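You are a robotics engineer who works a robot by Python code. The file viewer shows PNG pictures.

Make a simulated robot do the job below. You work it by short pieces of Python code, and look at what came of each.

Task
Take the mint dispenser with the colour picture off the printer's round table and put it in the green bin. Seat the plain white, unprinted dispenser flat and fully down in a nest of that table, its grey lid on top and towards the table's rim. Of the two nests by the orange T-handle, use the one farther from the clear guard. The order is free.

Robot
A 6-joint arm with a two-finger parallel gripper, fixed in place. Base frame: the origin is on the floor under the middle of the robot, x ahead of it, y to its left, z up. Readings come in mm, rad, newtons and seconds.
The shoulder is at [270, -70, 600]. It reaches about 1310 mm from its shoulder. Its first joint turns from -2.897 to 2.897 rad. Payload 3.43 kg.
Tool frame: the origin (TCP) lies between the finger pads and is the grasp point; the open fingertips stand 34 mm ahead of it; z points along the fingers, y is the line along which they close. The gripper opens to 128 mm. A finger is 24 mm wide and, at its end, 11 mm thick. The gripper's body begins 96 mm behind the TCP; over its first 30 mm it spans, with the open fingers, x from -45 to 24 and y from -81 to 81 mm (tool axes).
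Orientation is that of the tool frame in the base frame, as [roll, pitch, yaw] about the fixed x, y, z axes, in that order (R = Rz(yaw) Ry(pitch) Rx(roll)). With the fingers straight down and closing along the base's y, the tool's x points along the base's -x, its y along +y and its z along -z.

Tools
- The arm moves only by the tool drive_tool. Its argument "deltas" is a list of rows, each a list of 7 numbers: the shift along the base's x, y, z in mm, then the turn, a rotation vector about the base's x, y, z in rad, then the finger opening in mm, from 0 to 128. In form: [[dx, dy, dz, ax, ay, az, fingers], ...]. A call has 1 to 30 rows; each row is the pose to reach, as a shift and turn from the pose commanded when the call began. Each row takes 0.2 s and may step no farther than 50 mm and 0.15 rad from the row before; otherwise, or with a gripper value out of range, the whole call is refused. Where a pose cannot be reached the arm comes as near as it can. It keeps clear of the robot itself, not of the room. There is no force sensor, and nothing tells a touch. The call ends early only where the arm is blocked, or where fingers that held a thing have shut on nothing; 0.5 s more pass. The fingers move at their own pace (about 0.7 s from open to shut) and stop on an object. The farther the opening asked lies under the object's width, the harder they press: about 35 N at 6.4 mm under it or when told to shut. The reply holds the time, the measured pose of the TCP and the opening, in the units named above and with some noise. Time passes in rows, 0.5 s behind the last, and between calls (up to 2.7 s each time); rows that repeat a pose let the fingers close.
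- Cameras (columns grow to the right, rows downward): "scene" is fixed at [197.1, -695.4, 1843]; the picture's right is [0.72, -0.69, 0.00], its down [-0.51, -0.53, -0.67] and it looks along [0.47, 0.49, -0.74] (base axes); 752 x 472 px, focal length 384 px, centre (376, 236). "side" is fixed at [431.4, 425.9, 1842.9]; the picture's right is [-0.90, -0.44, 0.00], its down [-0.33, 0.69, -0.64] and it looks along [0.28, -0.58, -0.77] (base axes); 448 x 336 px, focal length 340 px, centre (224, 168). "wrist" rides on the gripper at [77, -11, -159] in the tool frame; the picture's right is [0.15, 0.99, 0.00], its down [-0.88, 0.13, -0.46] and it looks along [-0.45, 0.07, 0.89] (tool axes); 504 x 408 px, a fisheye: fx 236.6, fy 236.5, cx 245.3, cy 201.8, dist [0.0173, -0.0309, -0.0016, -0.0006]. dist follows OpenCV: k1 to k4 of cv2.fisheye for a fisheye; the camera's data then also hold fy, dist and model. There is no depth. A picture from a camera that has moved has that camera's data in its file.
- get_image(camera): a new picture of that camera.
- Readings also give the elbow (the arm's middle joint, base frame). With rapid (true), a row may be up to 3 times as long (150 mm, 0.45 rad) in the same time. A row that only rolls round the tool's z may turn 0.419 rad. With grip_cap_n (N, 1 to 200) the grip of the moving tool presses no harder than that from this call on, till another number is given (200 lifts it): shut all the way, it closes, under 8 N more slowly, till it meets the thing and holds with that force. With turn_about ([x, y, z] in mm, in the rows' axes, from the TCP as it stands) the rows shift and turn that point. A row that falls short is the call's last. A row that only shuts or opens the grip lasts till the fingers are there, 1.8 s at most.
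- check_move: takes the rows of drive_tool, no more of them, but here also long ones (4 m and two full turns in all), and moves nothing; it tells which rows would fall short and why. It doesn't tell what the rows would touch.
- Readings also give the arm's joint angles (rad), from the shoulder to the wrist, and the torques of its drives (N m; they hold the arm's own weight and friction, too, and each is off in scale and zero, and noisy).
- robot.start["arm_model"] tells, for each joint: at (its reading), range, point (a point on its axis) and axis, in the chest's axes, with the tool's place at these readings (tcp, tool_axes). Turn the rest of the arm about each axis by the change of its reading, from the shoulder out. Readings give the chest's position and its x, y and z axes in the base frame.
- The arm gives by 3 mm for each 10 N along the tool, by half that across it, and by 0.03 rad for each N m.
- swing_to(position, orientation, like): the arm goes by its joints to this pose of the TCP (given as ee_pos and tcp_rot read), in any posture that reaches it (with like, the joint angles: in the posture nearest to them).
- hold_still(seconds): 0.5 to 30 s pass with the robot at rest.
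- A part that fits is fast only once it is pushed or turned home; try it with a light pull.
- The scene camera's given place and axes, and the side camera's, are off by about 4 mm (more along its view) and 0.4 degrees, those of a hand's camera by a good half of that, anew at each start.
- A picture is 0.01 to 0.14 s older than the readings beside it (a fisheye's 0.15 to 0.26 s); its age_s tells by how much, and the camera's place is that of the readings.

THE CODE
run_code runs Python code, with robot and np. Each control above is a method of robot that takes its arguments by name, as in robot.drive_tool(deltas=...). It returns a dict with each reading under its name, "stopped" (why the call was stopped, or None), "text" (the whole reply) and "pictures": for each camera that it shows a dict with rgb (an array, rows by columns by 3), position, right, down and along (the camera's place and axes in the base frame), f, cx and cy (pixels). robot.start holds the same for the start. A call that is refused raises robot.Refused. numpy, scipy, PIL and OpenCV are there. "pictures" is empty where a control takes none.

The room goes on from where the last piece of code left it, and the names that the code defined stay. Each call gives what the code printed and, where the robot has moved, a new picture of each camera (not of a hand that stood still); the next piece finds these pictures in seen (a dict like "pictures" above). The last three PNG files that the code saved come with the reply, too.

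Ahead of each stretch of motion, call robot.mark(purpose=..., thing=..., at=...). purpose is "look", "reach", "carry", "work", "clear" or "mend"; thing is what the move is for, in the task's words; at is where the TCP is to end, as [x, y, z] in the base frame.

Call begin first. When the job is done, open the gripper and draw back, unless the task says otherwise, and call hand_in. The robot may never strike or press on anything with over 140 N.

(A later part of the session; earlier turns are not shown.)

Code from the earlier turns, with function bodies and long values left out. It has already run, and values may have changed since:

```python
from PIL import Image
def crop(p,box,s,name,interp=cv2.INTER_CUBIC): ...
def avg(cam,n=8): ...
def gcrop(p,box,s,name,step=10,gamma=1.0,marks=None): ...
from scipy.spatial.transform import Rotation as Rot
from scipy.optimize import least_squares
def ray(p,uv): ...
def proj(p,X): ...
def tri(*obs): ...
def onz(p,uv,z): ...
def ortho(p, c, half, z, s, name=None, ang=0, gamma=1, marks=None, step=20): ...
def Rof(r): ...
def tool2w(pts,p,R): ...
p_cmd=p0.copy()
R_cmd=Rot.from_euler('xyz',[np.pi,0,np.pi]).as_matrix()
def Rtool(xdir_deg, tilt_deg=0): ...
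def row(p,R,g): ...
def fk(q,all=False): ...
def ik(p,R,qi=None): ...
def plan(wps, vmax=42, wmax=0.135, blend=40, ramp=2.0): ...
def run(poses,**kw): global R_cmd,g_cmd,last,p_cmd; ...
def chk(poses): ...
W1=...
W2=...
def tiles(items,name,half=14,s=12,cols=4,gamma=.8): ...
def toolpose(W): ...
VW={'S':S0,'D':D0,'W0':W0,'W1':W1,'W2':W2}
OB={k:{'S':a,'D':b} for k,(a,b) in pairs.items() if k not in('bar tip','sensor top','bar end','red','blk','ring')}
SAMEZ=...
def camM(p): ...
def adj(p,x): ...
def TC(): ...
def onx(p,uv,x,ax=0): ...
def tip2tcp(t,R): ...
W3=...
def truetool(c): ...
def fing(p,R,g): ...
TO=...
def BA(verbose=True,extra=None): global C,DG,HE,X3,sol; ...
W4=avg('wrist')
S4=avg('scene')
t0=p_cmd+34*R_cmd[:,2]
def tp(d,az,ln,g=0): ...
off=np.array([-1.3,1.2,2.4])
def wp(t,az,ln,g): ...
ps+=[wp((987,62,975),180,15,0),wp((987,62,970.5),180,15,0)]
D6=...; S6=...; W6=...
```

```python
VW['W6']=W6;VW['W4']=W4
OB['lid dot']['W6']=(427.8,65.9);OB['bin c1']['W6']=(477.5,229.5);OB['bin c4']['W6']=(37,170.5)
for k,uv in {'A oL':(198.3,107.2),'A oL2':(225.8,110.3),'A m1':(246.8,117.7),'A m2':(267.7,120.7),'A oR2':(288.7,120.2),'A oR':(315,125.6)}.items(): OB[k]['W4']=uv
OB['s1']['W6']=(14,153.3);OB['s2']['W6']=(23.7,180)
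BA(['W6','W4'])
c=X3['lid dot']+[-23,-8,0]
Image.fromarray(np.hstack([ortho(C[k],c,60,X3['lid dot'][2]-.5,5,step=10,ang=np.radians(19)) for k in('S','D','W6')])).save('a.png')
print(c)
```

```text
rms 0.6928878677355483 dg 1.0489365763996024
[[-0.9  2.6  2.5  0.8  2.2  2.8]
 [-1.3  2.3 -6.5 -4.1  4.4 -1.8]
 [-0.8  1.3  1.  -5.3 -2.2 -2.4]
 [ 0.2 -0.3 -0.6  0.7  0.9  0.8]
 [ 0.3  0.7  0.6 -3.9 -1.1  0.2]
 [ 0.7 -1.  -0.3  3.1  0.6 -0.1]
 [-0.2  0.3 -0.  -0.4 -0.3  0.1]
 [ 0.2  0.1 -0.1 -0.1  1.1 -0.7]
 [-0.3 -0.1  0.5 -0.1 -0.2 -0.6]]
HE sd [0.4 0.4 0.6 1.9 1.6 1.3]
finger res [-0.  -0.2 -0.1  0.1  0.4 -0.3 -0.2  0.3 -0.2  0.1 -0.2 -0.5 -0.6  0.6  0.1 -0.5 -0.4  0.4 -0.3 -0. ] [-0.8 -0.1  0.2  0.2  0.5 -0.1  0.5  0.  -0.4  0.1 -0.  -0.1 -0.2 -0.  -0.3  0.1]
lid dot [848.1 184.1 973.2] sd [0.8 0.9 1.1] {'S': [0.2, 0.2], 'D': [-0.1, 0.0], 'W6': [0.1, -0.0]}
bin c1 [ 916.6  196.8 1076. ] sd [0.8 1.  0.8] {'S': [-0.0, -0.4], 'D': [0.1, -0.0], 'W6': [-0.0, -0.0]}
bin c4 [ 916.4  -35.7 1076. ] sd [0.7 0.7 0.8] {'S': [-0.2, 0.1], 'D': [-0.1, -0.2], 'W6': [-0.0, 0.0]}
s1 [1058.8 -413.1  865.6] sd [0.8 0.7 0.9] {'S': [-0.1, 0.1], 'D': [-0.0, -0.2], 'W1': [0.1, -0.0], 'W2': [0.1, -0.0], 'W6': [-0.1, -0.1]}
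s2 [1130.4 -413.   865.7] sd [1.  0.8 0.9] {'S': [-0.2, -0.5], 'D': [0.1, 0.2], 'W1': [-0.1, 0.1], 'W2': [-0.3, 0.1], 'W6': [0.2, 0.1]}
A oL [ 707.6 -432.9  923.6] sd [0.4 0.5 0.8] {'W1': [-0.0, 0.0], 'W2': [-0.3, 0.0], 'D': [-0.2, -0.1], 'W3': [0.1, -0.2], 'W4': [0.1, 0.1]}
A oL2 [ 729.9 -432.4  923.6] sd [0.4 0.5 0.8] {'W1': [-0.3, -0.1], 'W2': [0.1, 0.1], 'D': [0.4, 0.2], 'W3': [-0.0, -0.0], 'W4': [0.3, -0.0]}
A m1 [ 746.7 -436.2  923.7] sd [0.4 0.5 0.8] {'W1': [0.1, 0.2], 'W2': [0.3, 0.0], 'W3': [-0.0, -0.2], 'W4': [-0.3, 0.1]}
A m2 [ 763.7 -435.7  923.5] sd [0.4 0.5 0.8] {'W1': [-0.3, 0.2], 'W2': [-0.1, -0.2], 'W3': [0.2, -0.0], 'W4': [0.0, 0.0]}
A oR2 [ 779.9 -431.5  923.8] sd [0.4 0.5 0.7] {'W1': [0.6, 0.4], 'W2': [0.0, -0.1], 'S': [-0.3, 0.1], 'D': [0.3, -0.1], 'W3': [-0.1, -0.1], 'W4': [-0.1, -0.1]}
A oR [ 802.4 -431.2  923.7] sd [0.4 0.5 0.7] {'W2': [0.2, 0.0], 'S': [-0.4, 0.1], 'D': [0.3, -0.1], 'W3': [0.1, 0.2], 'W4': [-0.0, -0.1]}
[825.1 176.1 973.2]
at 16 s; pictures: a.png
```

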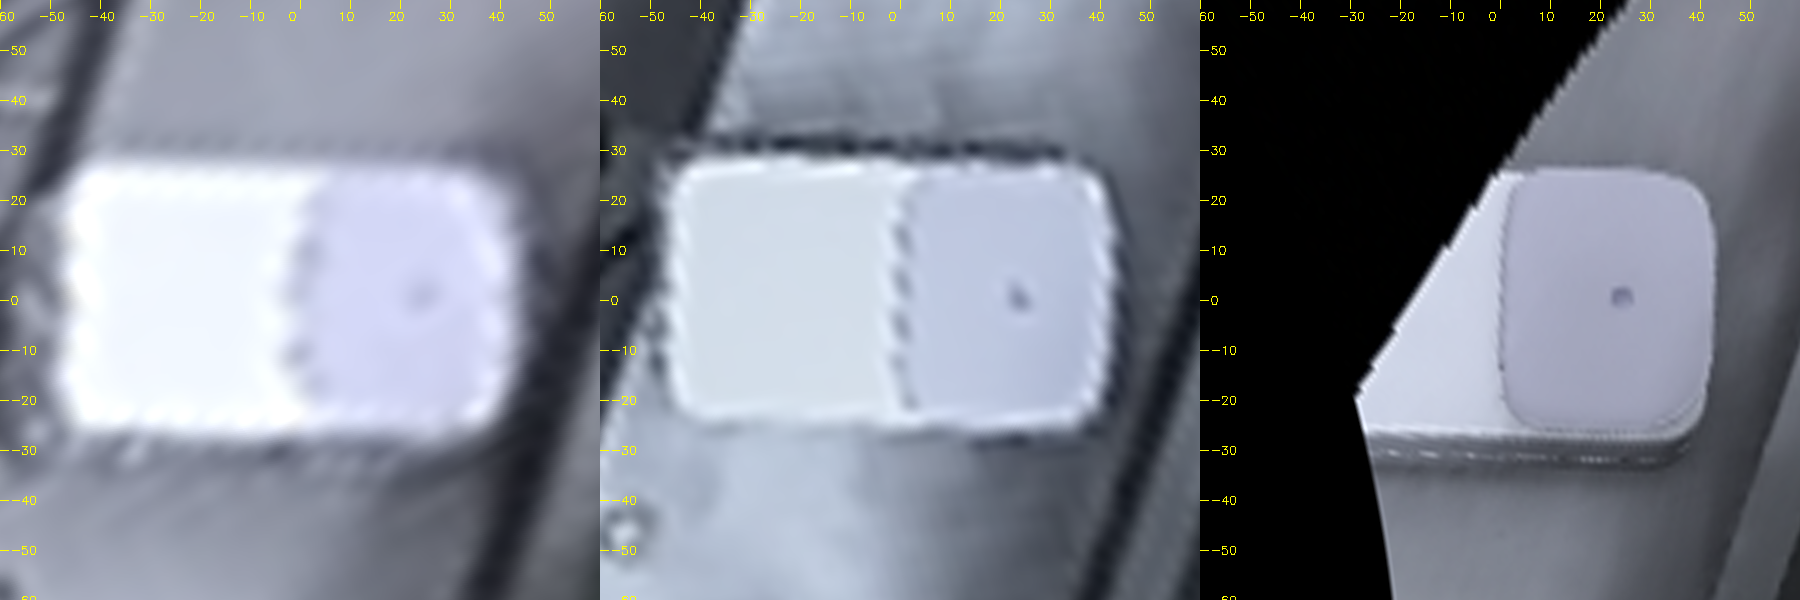

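```python
robot.mark(purpose='clear',thing='mint dispenser with the colour picture',at=[965,75,1135])
off=np.array([-1.5,1.4,1.0])
run([(p_cmd,R_cmd,70)])
ps=plan([wp((972,78,1108),182,14,70),wp((850,172,1108),196,5,70),wp((836.3,180.3,1040),198,0,70),wp((836.3,180.3,997),198,0,70)],blend=35)
for w in ps: print(w[0]+34*w[1][:,2],round(ik(w[0],w[1])[5],2),end=' ')
if chk(ps):
    robot.mark(purpose='reach',thing='plain white dispenser',at=[836,180,997])
    run(ps)
    r7=last;W7=avg('wrist');S7=avg('scene');D7=avg('side')
    gcrop(W7,(0,0,504,408),3,'a.png',step=20,gamma=.9)
    gcrop(D7,(20,120,200,290),7,'b.png',gamma=.7)
    gcrop(S7,(290,95,430,215),9,'c.png',gamma=.8)
```

```text
time_s: 17.0
ee_pos: [977.6, 62.1, 1001.2]
tcp_rot: [3.14, 0.257, 3.138]
gripper_width: 70.4
joint angles: [-0.202, 0.232, 0.0, 1.223, -0.052, 1.431, 0.206]
joint torques: [-1.06, -39.99, 2.21, -16.59, -0.3, -0.15, -0.14]
elbow: [442.3, -33.4, 1148.8]
joints allow a turn about the tool's z of: [2.793, -3.142]
chest position: [271.2, -0.4, 599.5]
chest axes: [[1.0, 0.0, -0.0018], [0.0, 1.0, 0.0004], [0.0018, -0.0004, 1.0]]
cmd [ 979.5   60.8 1000.9] err [-1.9  1.3  0.3] rot err mrad [ 1.5  4.8 -3.2]
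[987.2  61.9 978. ] 1.45 [ 984.1   65.3 1007.8] 1.52 [ 979.8   69.8 1047.6] 1.62 [ 974.2   75.4 1085.4] 1.73 [ 955.6   90.4 1105.1] 1.81 [ 924.1  114.9 1106.9] 1.84 [ 891.2  140.2 1106.9] 1.88 [ 861.7  162.6 1101.6] 1.9 [ 845.3  174.3 1075.6] 1.88 [ 839.4  178.  1036.1] 1.82 [ 837.8  178.9 1006.1] 1.76 [837.8 178.9 996. ] 1.74 12 every row is in reach
time_s: 19.9
ee_pos: [835.0, 179.1, 1034.1]
tcp_rot: [-3.14, -0.004, -2.828]
gripper_width: 70.4
joint angles: [-0.415, 0.176, 0.0, 1.215, 0.0, 1.752, 0.105]
joint torques: [-0.43, -36.38, 1.79, -16.94, -0.08, 0.14, -0.38]
elbow: [404.1, -10.8, 1156.9]
joints allow a turn about the tool's z of: [2.793, -2.967]
chest position: [271.1, -0.2, 599.5]
chest axes: [[1.0, 0.0001, -0.0017], [-0.0001, 1.0, 0.0001], [0.0017, -0.0001, 1.0]]
cmd [ 837.8  178.9 1030. ] err [-2.8  0.2  4.1] rot err mrad [-2.7  3.3 -0.6]
at 20 s; pictures: scene, wrist, side, a.png, b.png, c.png
```

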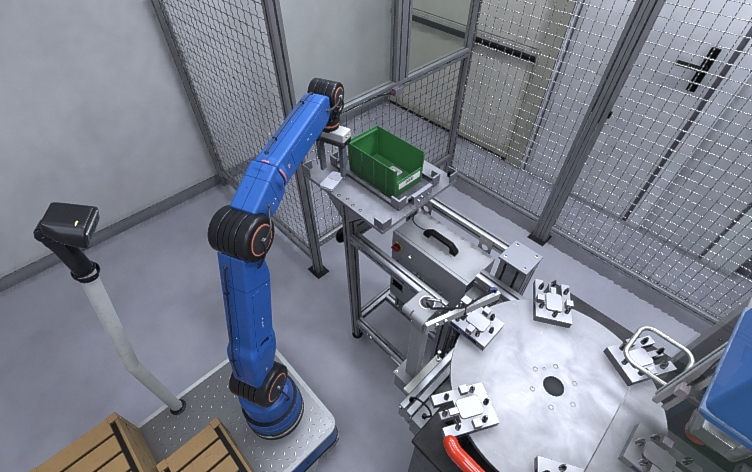

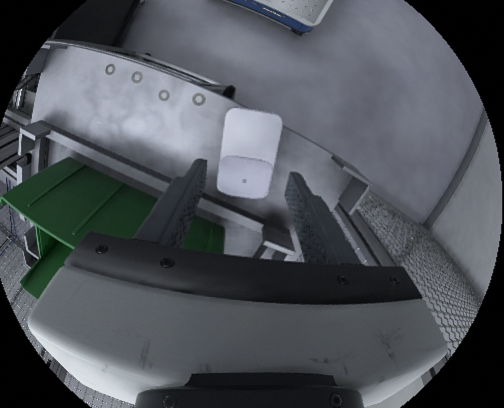

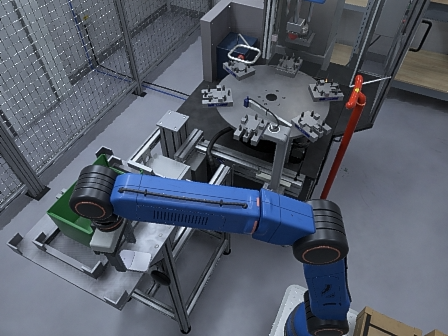

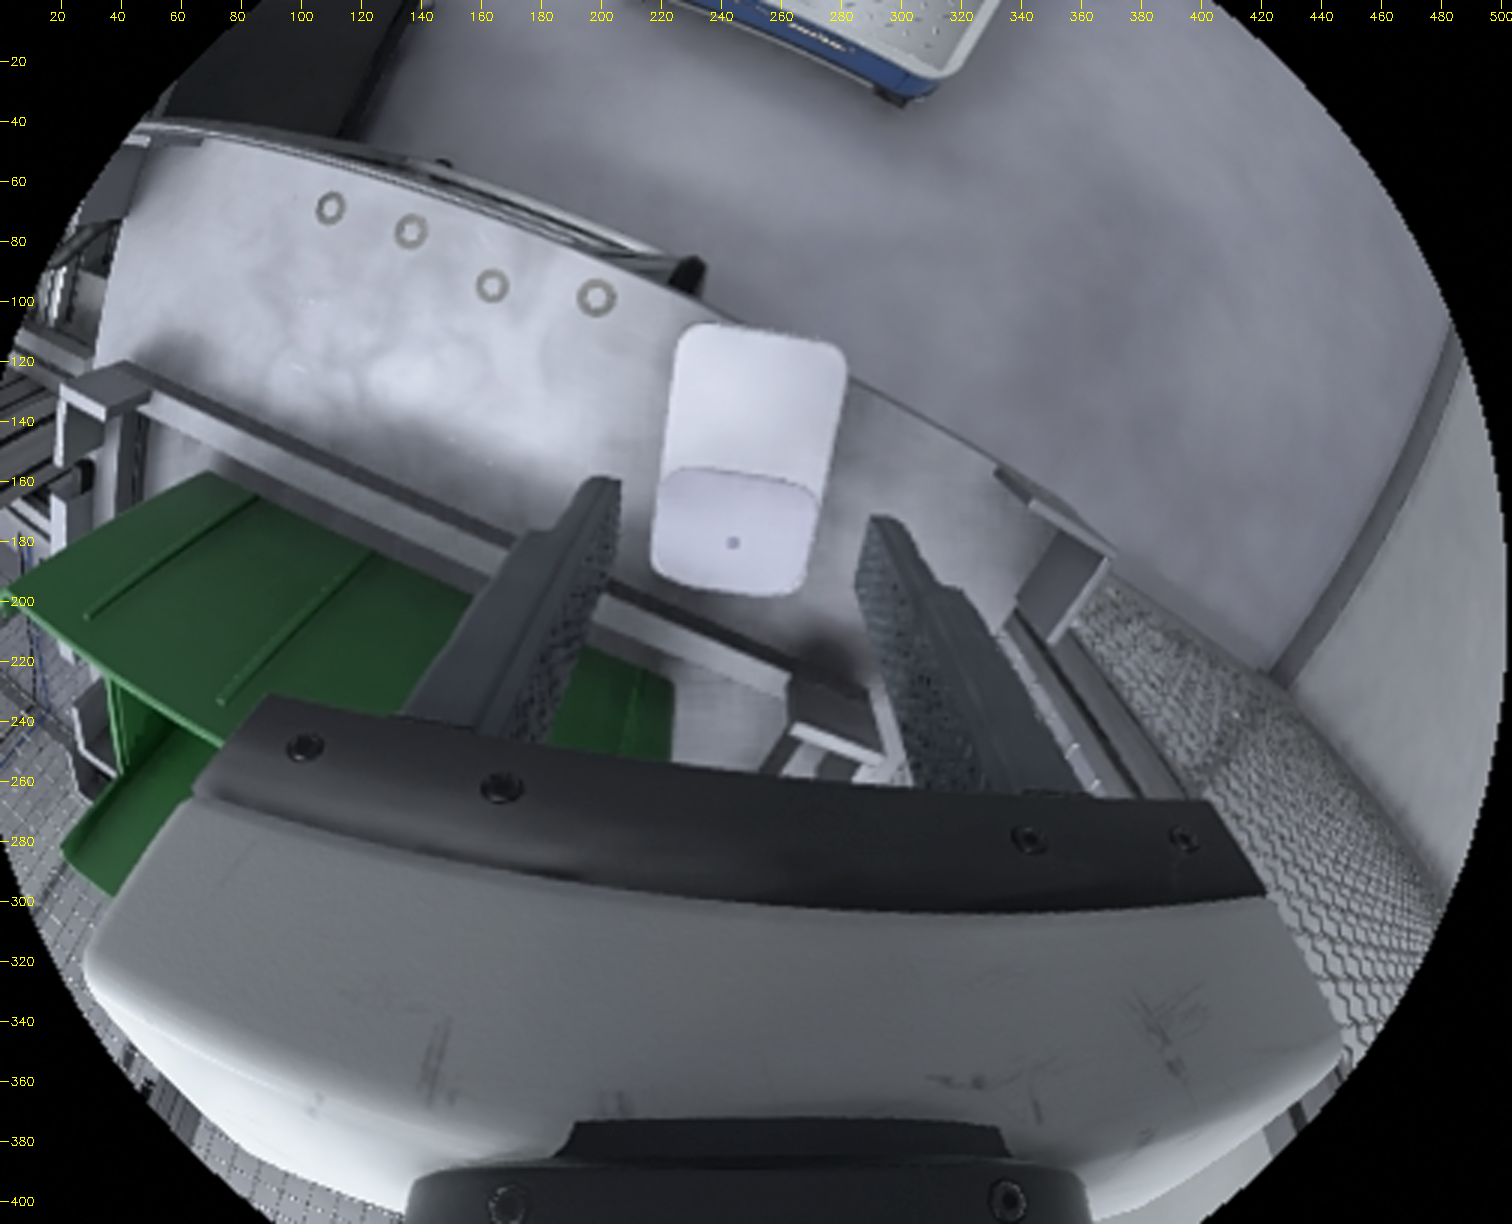

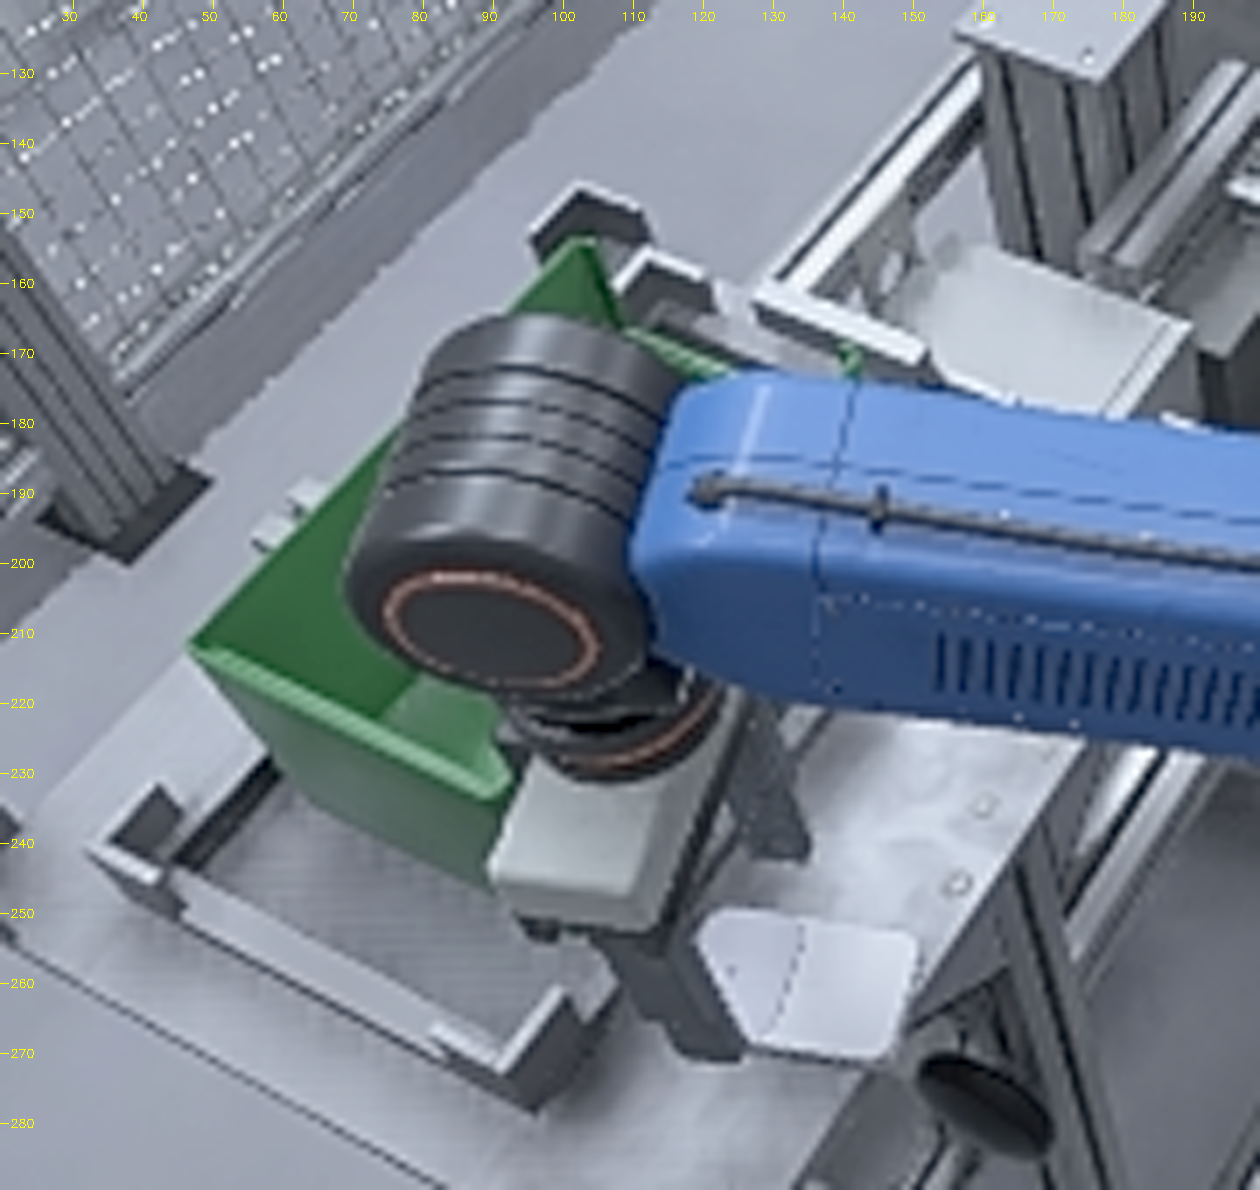

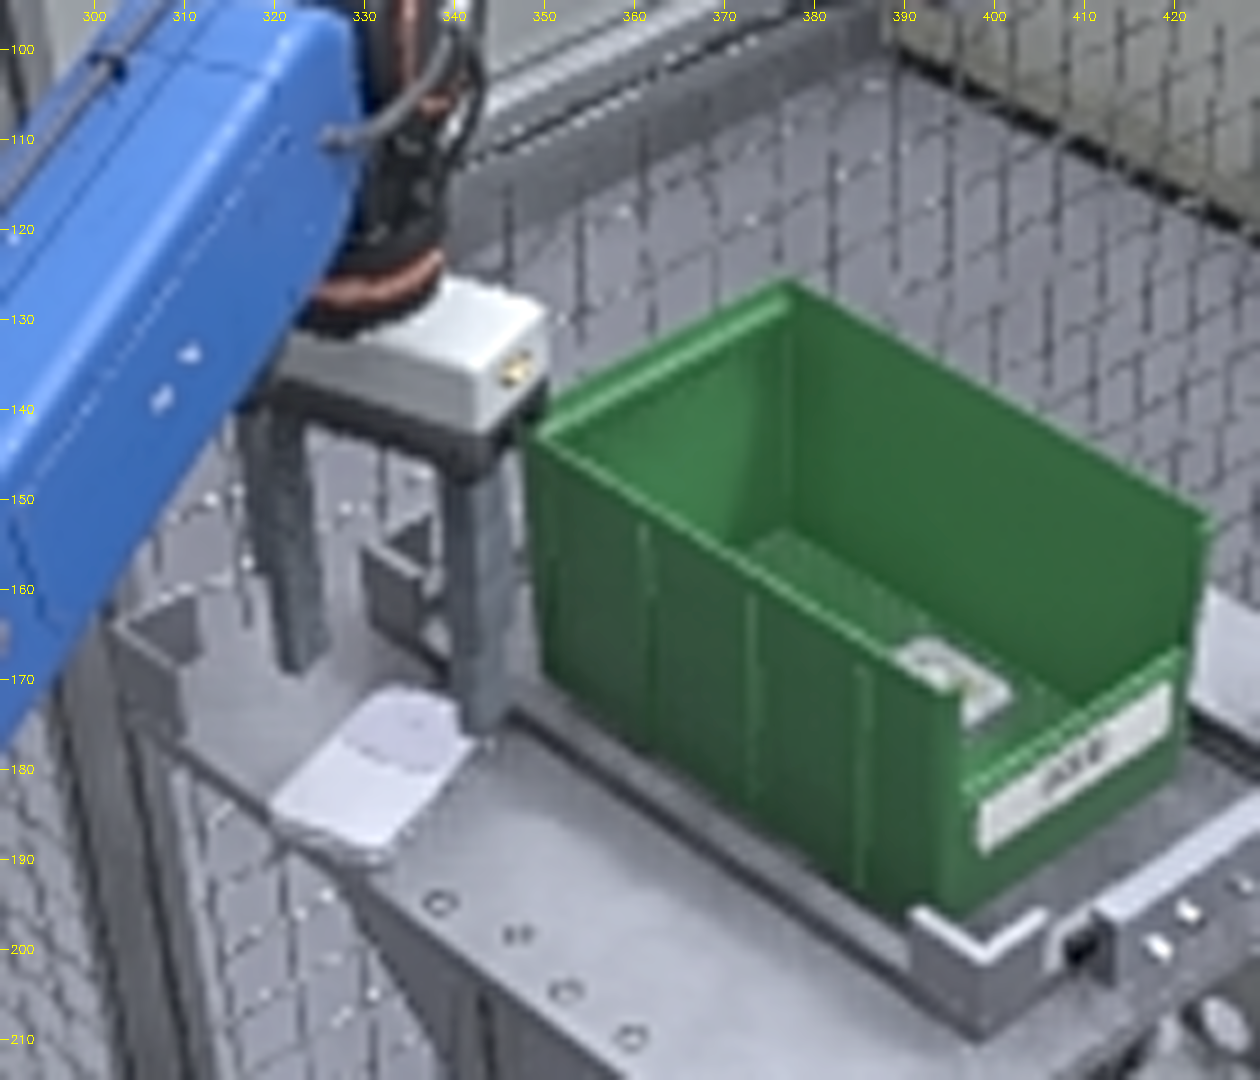

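```python
def darkcen(p,uv,r=4):
    g=p['f32'].mean(2);u,v=int(round(uv[0])),int(round(uv[1]));a=g[v-r:v+r+1,u-r:u+r+1]
    bg=np.median(np.r_[a[0],a[-1],a[:,0],a[:,-1]]);w=np.clip(bg-a-.25*(bg-a.min()),0,None);Y,X=np.mgrid[-r:r+1,-r:r+1]
    return (u+(w*X).sum()/w.sum(),v+(w*Y).sum()/w.sum())
VW['W7']=W7
OB['lid dot']['W7']=darkcen(W7,(244,180.5));OB['lid dot']['W6']=darkcen(W6,(427.8,65.9))
OB['screw']['W7']=(198.3,98.9)
OB['screw2']={'W7':(163.5,94.8),'S':(347,198.3),'D':(160,234.7)}
OB['screw3']={'W7':(136.4,76.6),'S':(352.4,204.6),'D':(169.3,226.2)}
OB['screw4']={'W7':(109.7,68.9),'S':(359.7,209.8),'D':(175.2,217)}
SAMEZ.append(['screw','screw2','screw3','screw4'])
TO+=[('W7','D',(12,-40.2,34),(135.2,241.7)),('W7','S',(12,40.2,34),(321.6,169.2)),('W7','S',(12,-40.2,34),(342.3,176.3))]
BA(['W7'])
p,R=truetool(C['W7']);tipnow=p+34*R[:,2];print('tip',tipnow)
c=X3['lid dot']
Image.fromarray(np.vstack([ortho(C[k],c,(80,45),X3['lid dot'][2]-.5,7,step=10,ang=np.radians(18)) for k in('W7','W6')])).save('a.png')
gcrop(W6,(380,0,460,100),11,'b.png',step=5)
```

```text
rms 0.7104808468303729 dg 1.058595809689152
[[-1.4  2.6  2.6  0.4  2.4  1.6]
 [-2.   3.9 -5.8 -2.9  4.9 -2.1]
 [-0.7  1.1  0.9 -6.  -2.6 -2.1]
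 [ 0.2 -0.3 -0.6  0.8  0.8  0.5]
 [ 0.3  0.6  0.7 -3.9 -1.   0. ]
 [ 0.7 -1.1 -0.3  3.2  0.9 -0.3]
 [-0.2  0.3 -0.  -0.4 -0.3  0. ]
 [ 0.3 -0.1 -0.2  0.   1.3 -1.4]
 [-0.3 -0.1  0.6 -0.1 -0.2 -0.6]
 [-0.1  0.3 -0.3 -0.3 -0.4  1.5]]
HE sd [0.4 0.4 0.5 1.8 1.5 1.2]
finger res [-0.  -0.1 -0.1  0.2  0.3 -0.3 -0.3  0.3 -0.2  0.2 -0.2 -0.5 -0.7  0.7  0.1 -0.4 -0.4  0.5 -0.4  0.1] [-0.7 -0.1  0.2  0.2  0.5 -0.1  0.6  0.  -0.4  0.1 -0.  -0.1 -0.2 -0.  -0.3  0.1  0.4  0.1  0.   0.4 -1.2  0.2]
lid dot [847.3 184.6 972.8] sd [0.6 0.6 0.9] {'S': [0.1, 0.1], 'D': [-0.0, 0.2], 'W6': [0.1, -0.1], 'W7': [-0.1, 0.1]}
screw [794.4 109.4 958.8] sd [0.6 0.6 0.9] {'S': [0.1, -0.0], 'D': [-0.1, 0.0], 'W7': [0.0, -0.0]}
screw2 [803.9  74.7 958.9] sd [0.6 0.6 0.9] {'W7': [0.0, 0.0], 'S': [0.1, 0.1], 'D': [0.0, 0.0]}
screw3 [796.   38.7 958.8] sd [0.6 0.6 0.8] {'W7': [0.0, -0.1], 'S': [-0.0, 0.1], 'D': [-0.4, -0.2]}
screw4 [797.1   3.4 958.8] sd [0.6 0.7 0.8] {'W7': [0.1, -0.1], 'S': [0.0, 0.0], 'D': [-0.4, -0.3]}
tip [834.3 180.6 999.2]
at 20 s; pictures: a.png, b.png
```

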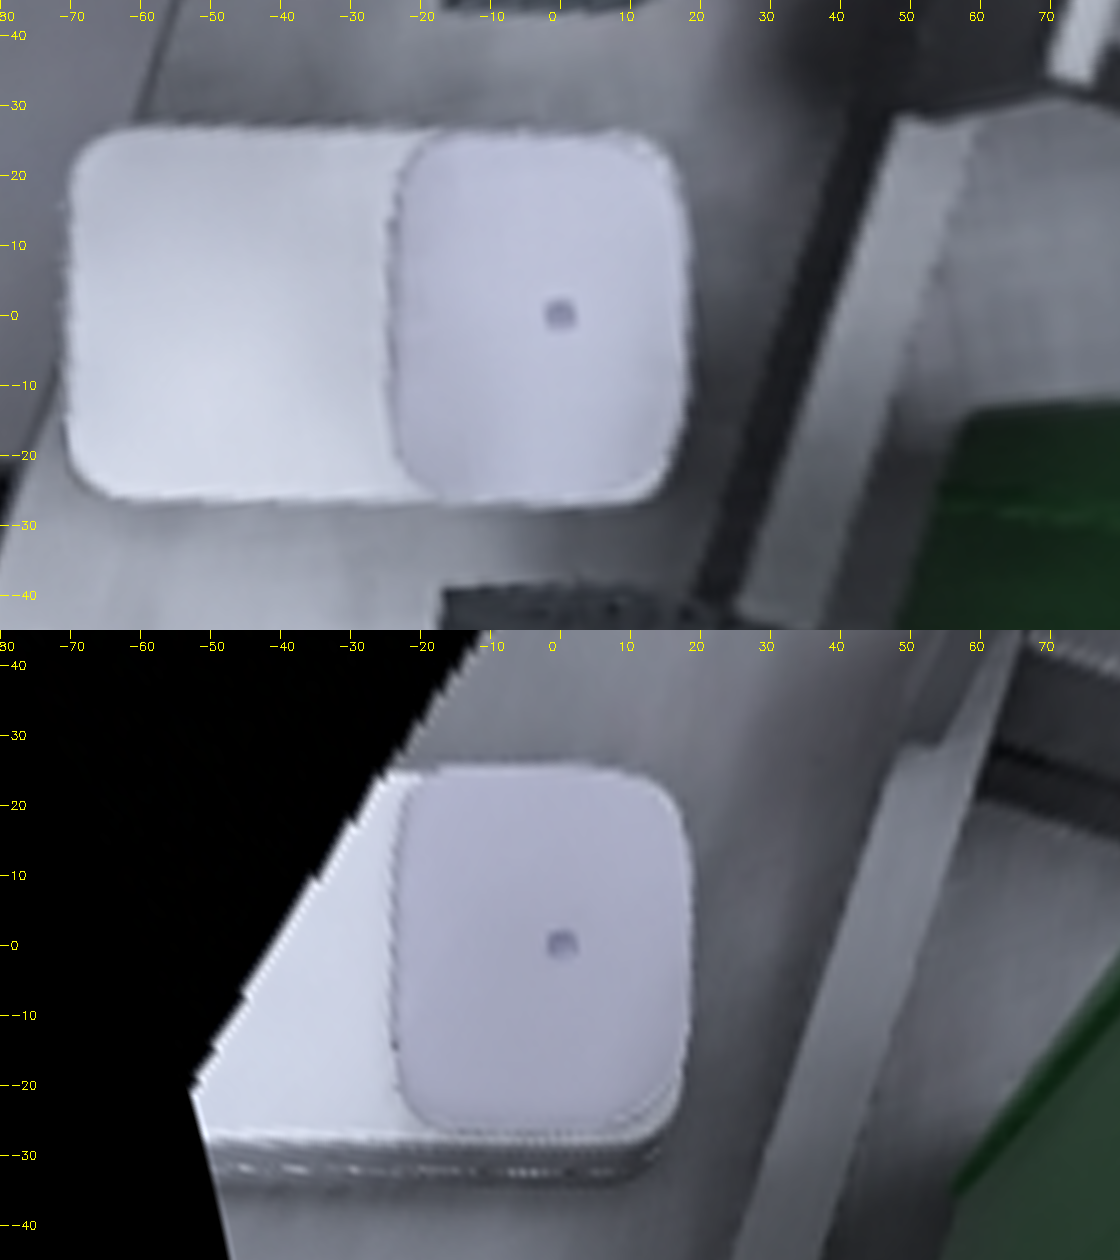

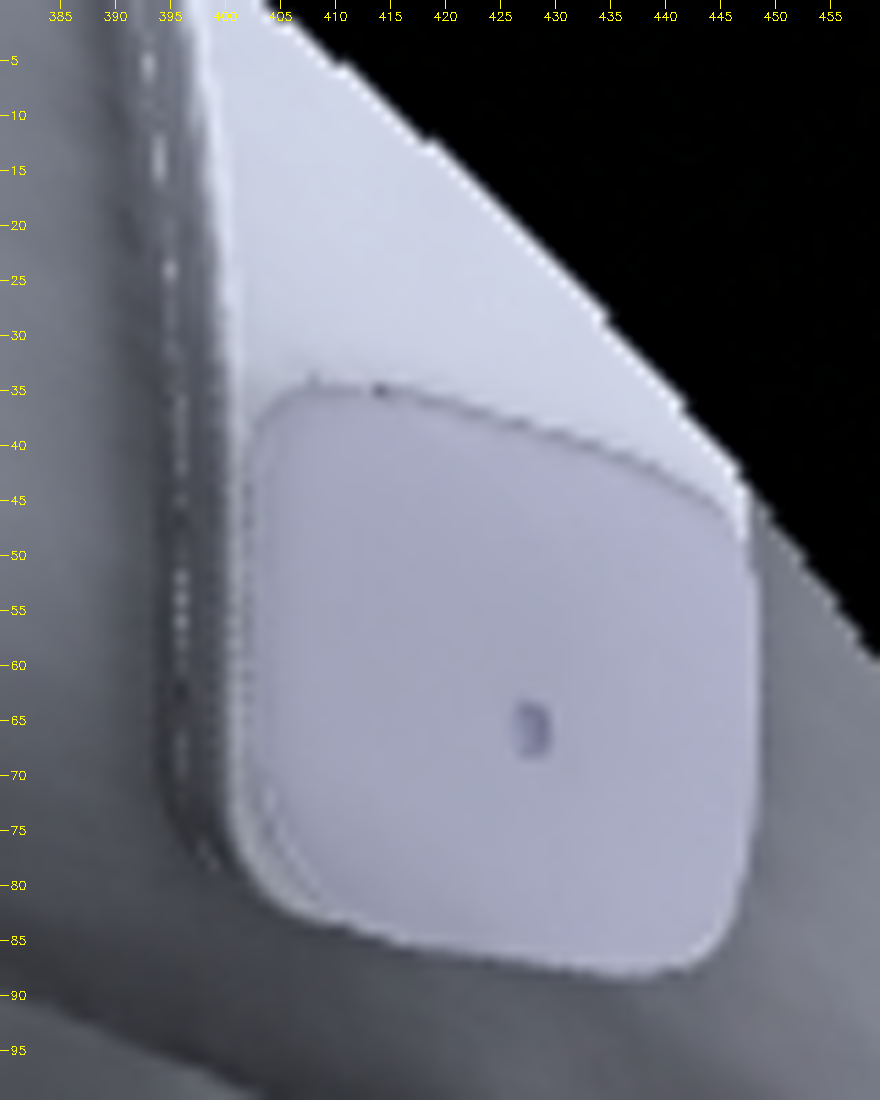

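```python
RW=Rtool(197.1,0)
tgt=p_cmd+np.array([834.8,180.2,962.0])-tipnow
ps=plan([(tgt,RW,70)],vmax=18,ramp=1.5)+[(tgt,RW,0)]
run(ps,grip_cap_n=25)
r8=last;W8=avg('wrist');S8=avg('scene');D8=avg('side')
c8=adj(W8,HE);p,R=truetool(c8);print('tip',p+34*R[:,2],p-p_cmd,Rot.from_matrix(R@RW.T).as_rotvec()*1000)
gcrop(W8,(150,70,330,230),7,'a.png',gamma=.9,step=5,marks=[proj(c8,X3[k]) for k in('lid dot','screw','screw2')])
ortho(c8,p+34*R[:,2],(80,45),972.3,8,'b.png',step=5,ang=np.arctan2(-R[1,0],-R[0,0]))
```

```text
time_s: 22.5
ee_pos: [837.0, 180.1, 995.6]
tcp_rot: [-3.14, 0.002, -2.846]
gripper_width: 53.3
joint angles: [-0.417, 0.161, 0.0, 1.316, -0.003, 1.663, 0.122]
joint torques: [-0.46, -36.66, 1.73, -16.71, -0.2, 0.13, -0.33]
elbow: [393.7, -15.0, 1159.1]
joints allow a turn about the tool's z of: [2.793, -2.967]
chest position: [271.1, -0.2, 599.5]
chest axes: [[1.0, 0.0, -0.0017], [0.0, 1.0, 0.0001], [0.0017, -0.0001, 1.0]]
cmd [838.3 178.5 992.8] err [-1.3  1.6  2.8] rot err mrad [-0.9 -2.4 -2.9]
tip [837.6 180.  961.8] [-0.8  1.6  3. ] [-1.9 -1.6 -4.8]
at 23 s; pictures: scene, wrist, side, a.png, b.png
```

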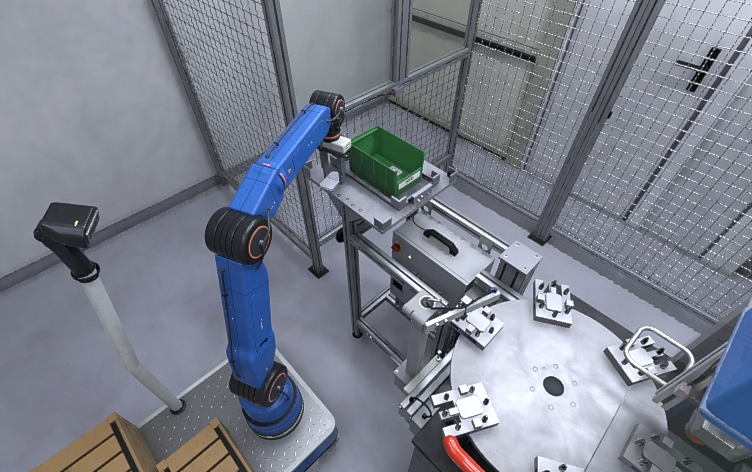

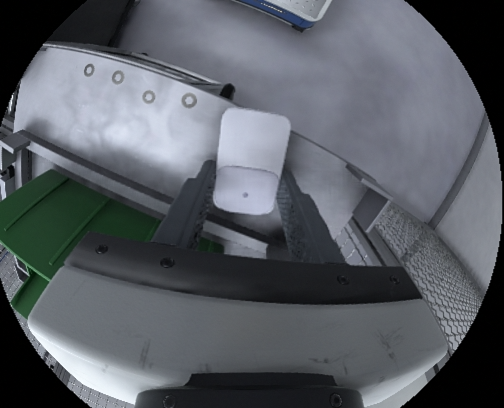

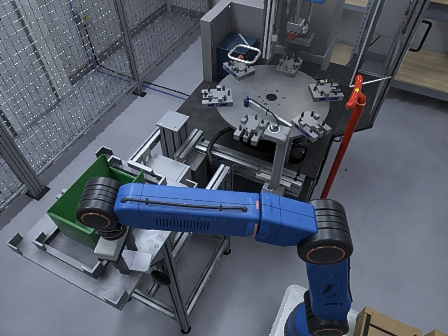

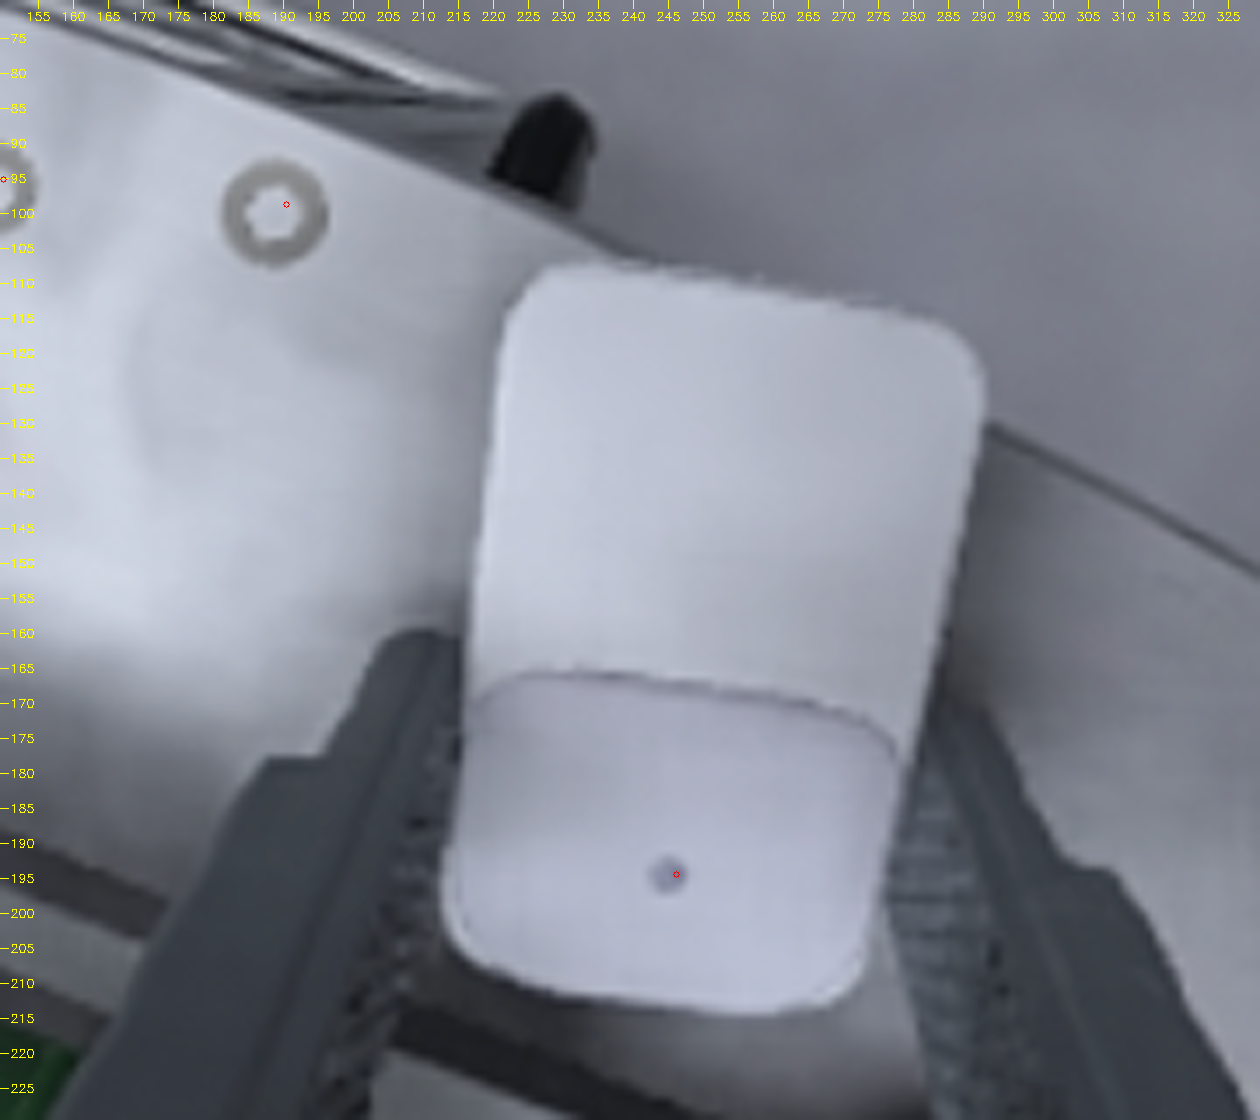

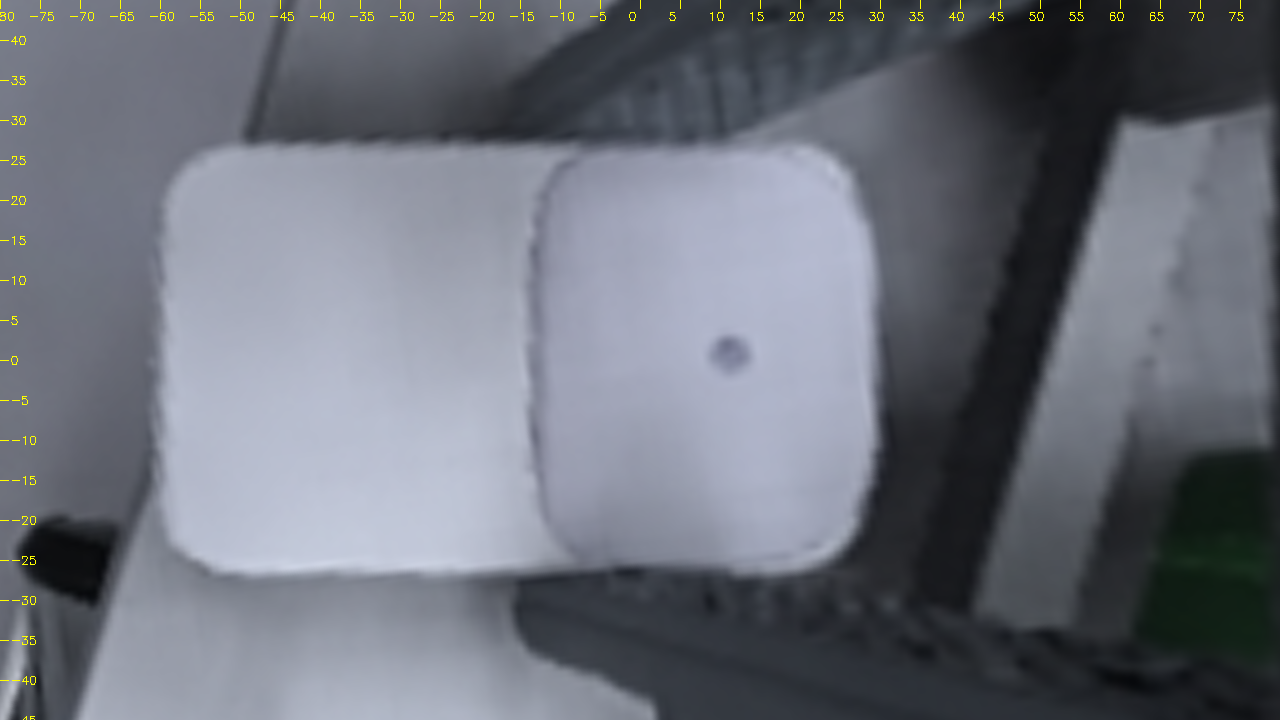

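```python
VW['W8']=W8
def ringcen(p,uv,r=9):
    for i in range(3): uv=darkcen(p,uv,r)
    return uv
for k,uv in {'screw':(188.8,100),'screw2':(148.5,96.5),'screw3':(118,77),'screw4':(88.5,70)}.items():
    OB[k]['W8']=ringcen(W8,uv,10);OB[k]['W7']=ringcen(W7,OB[k]['W7'],8);print(OB[k])
BA(['W8'])
p,R=truetool(C['W8']);print('tip',p+34*R[:,2])
# nest A frame
Lc={'A oL':(-47.5,65),'A oL2':(-25,65),'A oR2':(25,65),'A oR':(47.5,65),'A iR':(47.5,-65),'A iL':(-47.5,-65)}
def nestW(N,vuh):
    vuh=np.atleast_2d(np.array(vuh,float));a=N[3];u=np.array([np.cos(a),np.sin(a),0]);v=np.array([np.sin(a),-np.cos(a),0])
    return np.array(N[:3])+vuh[:,:1]*v+vuh[:,1:2]*u+vuh[:,2:3]*np.array([0,0,1.])
s=least_squares(lambda N:(nestW(N,[(*Lc[k],0) for k in Lc])-np.array([X3[k] for k in Lc])).ravel(),[756,-497,923,1.58]);NA=s.x;print(NA[:3],np.degrees(NA[3]),s.fun)
ims=[ortho(C[k],NA,(55,72),NA[2],6,step=5,ang=NA[3]-np.pi/2) for k in('W3','W4')]
Image.fromarray(np.hstack(ims)).save('a.png')
CS=dict(C['S']);CS['rgb']=np.clip((S6['f32']+S7['f32']+S8['f32'])/3,0,255).astype(np.uint8)
CD=dict(C['D']);CD['rgb']=np.clip((D6['f32']+D7['f32']+D8['f32'])/3,0,255).astype(np.uint8)
LcB={'nest c in-left':(47.5,-65),'nest c out-left':(47.5,65),'nest c out-left2':(25,65),'nest c out-right1':(-25,65)}
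s=least_squares(lambda N:(nestW(N,[(*LcB[k],0) for k in LcB])-np.array([X3[k] for k in LcB])).ravel(),[550,-620,923,2.6]);NB=s.x;print(NB[:3],np.degrees(NB[3]),s.fun)
Image.fromarray(np.hstack([ortho(CS,N,(55,72),N[2],6,step=5,ang=N[3]-np.pi/2,gamma=1.5) for N in(NA,NB)])).save('b.png')
tiles([('W4 L',W4,(211,150)),('W4 R',W4,(291,163)),('W4 m',W4,(255,136)),('W3 R',W3,(286,153)),('W1 L',W1,(135,174)),('W2 R',W2,(276,160))],'c.png',half=18,s=14,cols=3)
```

```text
{'S': (338.3, 194.8), 'D': (156.3, 245.8), 'W7': (np.float64(198.724425883296), np.float64(99.41774293161946)), 'W8': (np.float64(189.1643838744344), np.float64(100.88996406575316))}
{'W7': (np.float64(163.6727467037581), np.float64(94.96538534899918)), 'S': (347, 198.3), 'D': (160, 234.7), 'W8': (np.float64(148.47935039240016), np.float64(96.2693665125325))}
{'W7': (np.float64(136.20906762999172), np.float64(76.59633522217159)), 'S': (352.4, 204.6), 'D': (169.3, 226.2), 'W8': (np.float64(117.08458565757661), np.float64(76.51901223981292))}
{'W7': (np.float64(109.43694521330029), np.float64(68.76042826930383)), 'S': (359.7, 209.8), 'D': (175.2, 217), 'W8': (np.float64(88.36330681778502), np.float64(69.36046111497288))}
rms 0.7139804391149067 dg 1.0266042703543006
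[[-1.5  2.7  3.1  0.7  2.7  2.3]
 [-2.8  3.6 -5.3 -3.   5.4 -1.4]
 [-0.7  1.1  1.  -5.9 -2.7 -1.5]
 [ 0.1 -0.2 -0.6  0.6  0.6  0.5]
 [ 0.3  0.7  0.7 -3.9 -1.   0. ]
 [ 0.8 -1.1 -0.3  3.3  0.9 -0.3]
 [-0.2  0.3 -0.  -0.4 -0.2  0. ]
 [ 0.1  0.1 -0.1 -0.1  1.  -1.5]
 [-0.3 -0.1  0.5 -0.1 -0.1 -0.6]
 [-0.4  0.6 -0.3 -0.6 -0.9  1.1]
 [ 0.6 -0.7  0.2  0.5  0.8  0.7]]
HE sd [0.3 0.4 0.5 1.8 1.5 1.1]
finger res [-0.1 -0.  -0.1  0.3  0.3 -0.3 -0.2  0.3 -0.2  0.3 -0.2 -0.5 -0.7  0.6  0.1 -0.5 -0.4  0.5 -0.4  0.1] [-0.8 -0.1  0.2  0.2  0.5 -0.1  0.6  0.  -0.3  0.1  0.  -0.1 -0.2 -0.  -0.3  0.1  0.4  0.1  0.   0.4 -1.2  0.2]
screw [795.3 109.7 959.1] sd [0.5 0.5 0.8] {'S': [0.1, -0.1], 'D': [-0.3, 0.1], 'W7': [-0.0, 0.1], 'W8': [-0.0, -0.2]}
screw2 [804.2  74.7 959.2] sd [0.5 0.5 0.8] {'W7': [0.0, -0.2], 'S': [0.0, 0.1], 'D': [0.1, 0.0], 'W8': [-0.0, 0.2]}
screw3 [796.5  38.3 959.1] sd [0.5 0.5 0.8] {'W7': [-0.0, -0.1], 'S': [0.1, 0.1], 'D': [-0.4, -0.3], 'W8': [0.1, -0.0]}
screw4 [797.5   2.9 959.1] sd [0.5 0.6 0.8] {'W7': [0.1, -0.1], 'S': [0.1, 0.0], 'D': [-0.4, -0.5], 'W8': [0.1, -0.1]}
tip [836.6 180.5 961.3]
[ 756.2 -496.7  923.6] 90.99534786889818 [-0.3  0.2  0.1  0.1  0.2  0.1 -0.   0.2 -0.1  0.1  0.3  0.1  0.2 -0.7 -0.1 -0.  -0.2  0. ]
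[ 551.4 -620.1  923.6] 151.06318790081642 [ 0.8 -0.5  0.1 -0.4  0.2 -0.  -0.8 -0.  -0.   0.4  0.2  0. ]
at 23 s; pictures: a.png, b.png, c.png
```

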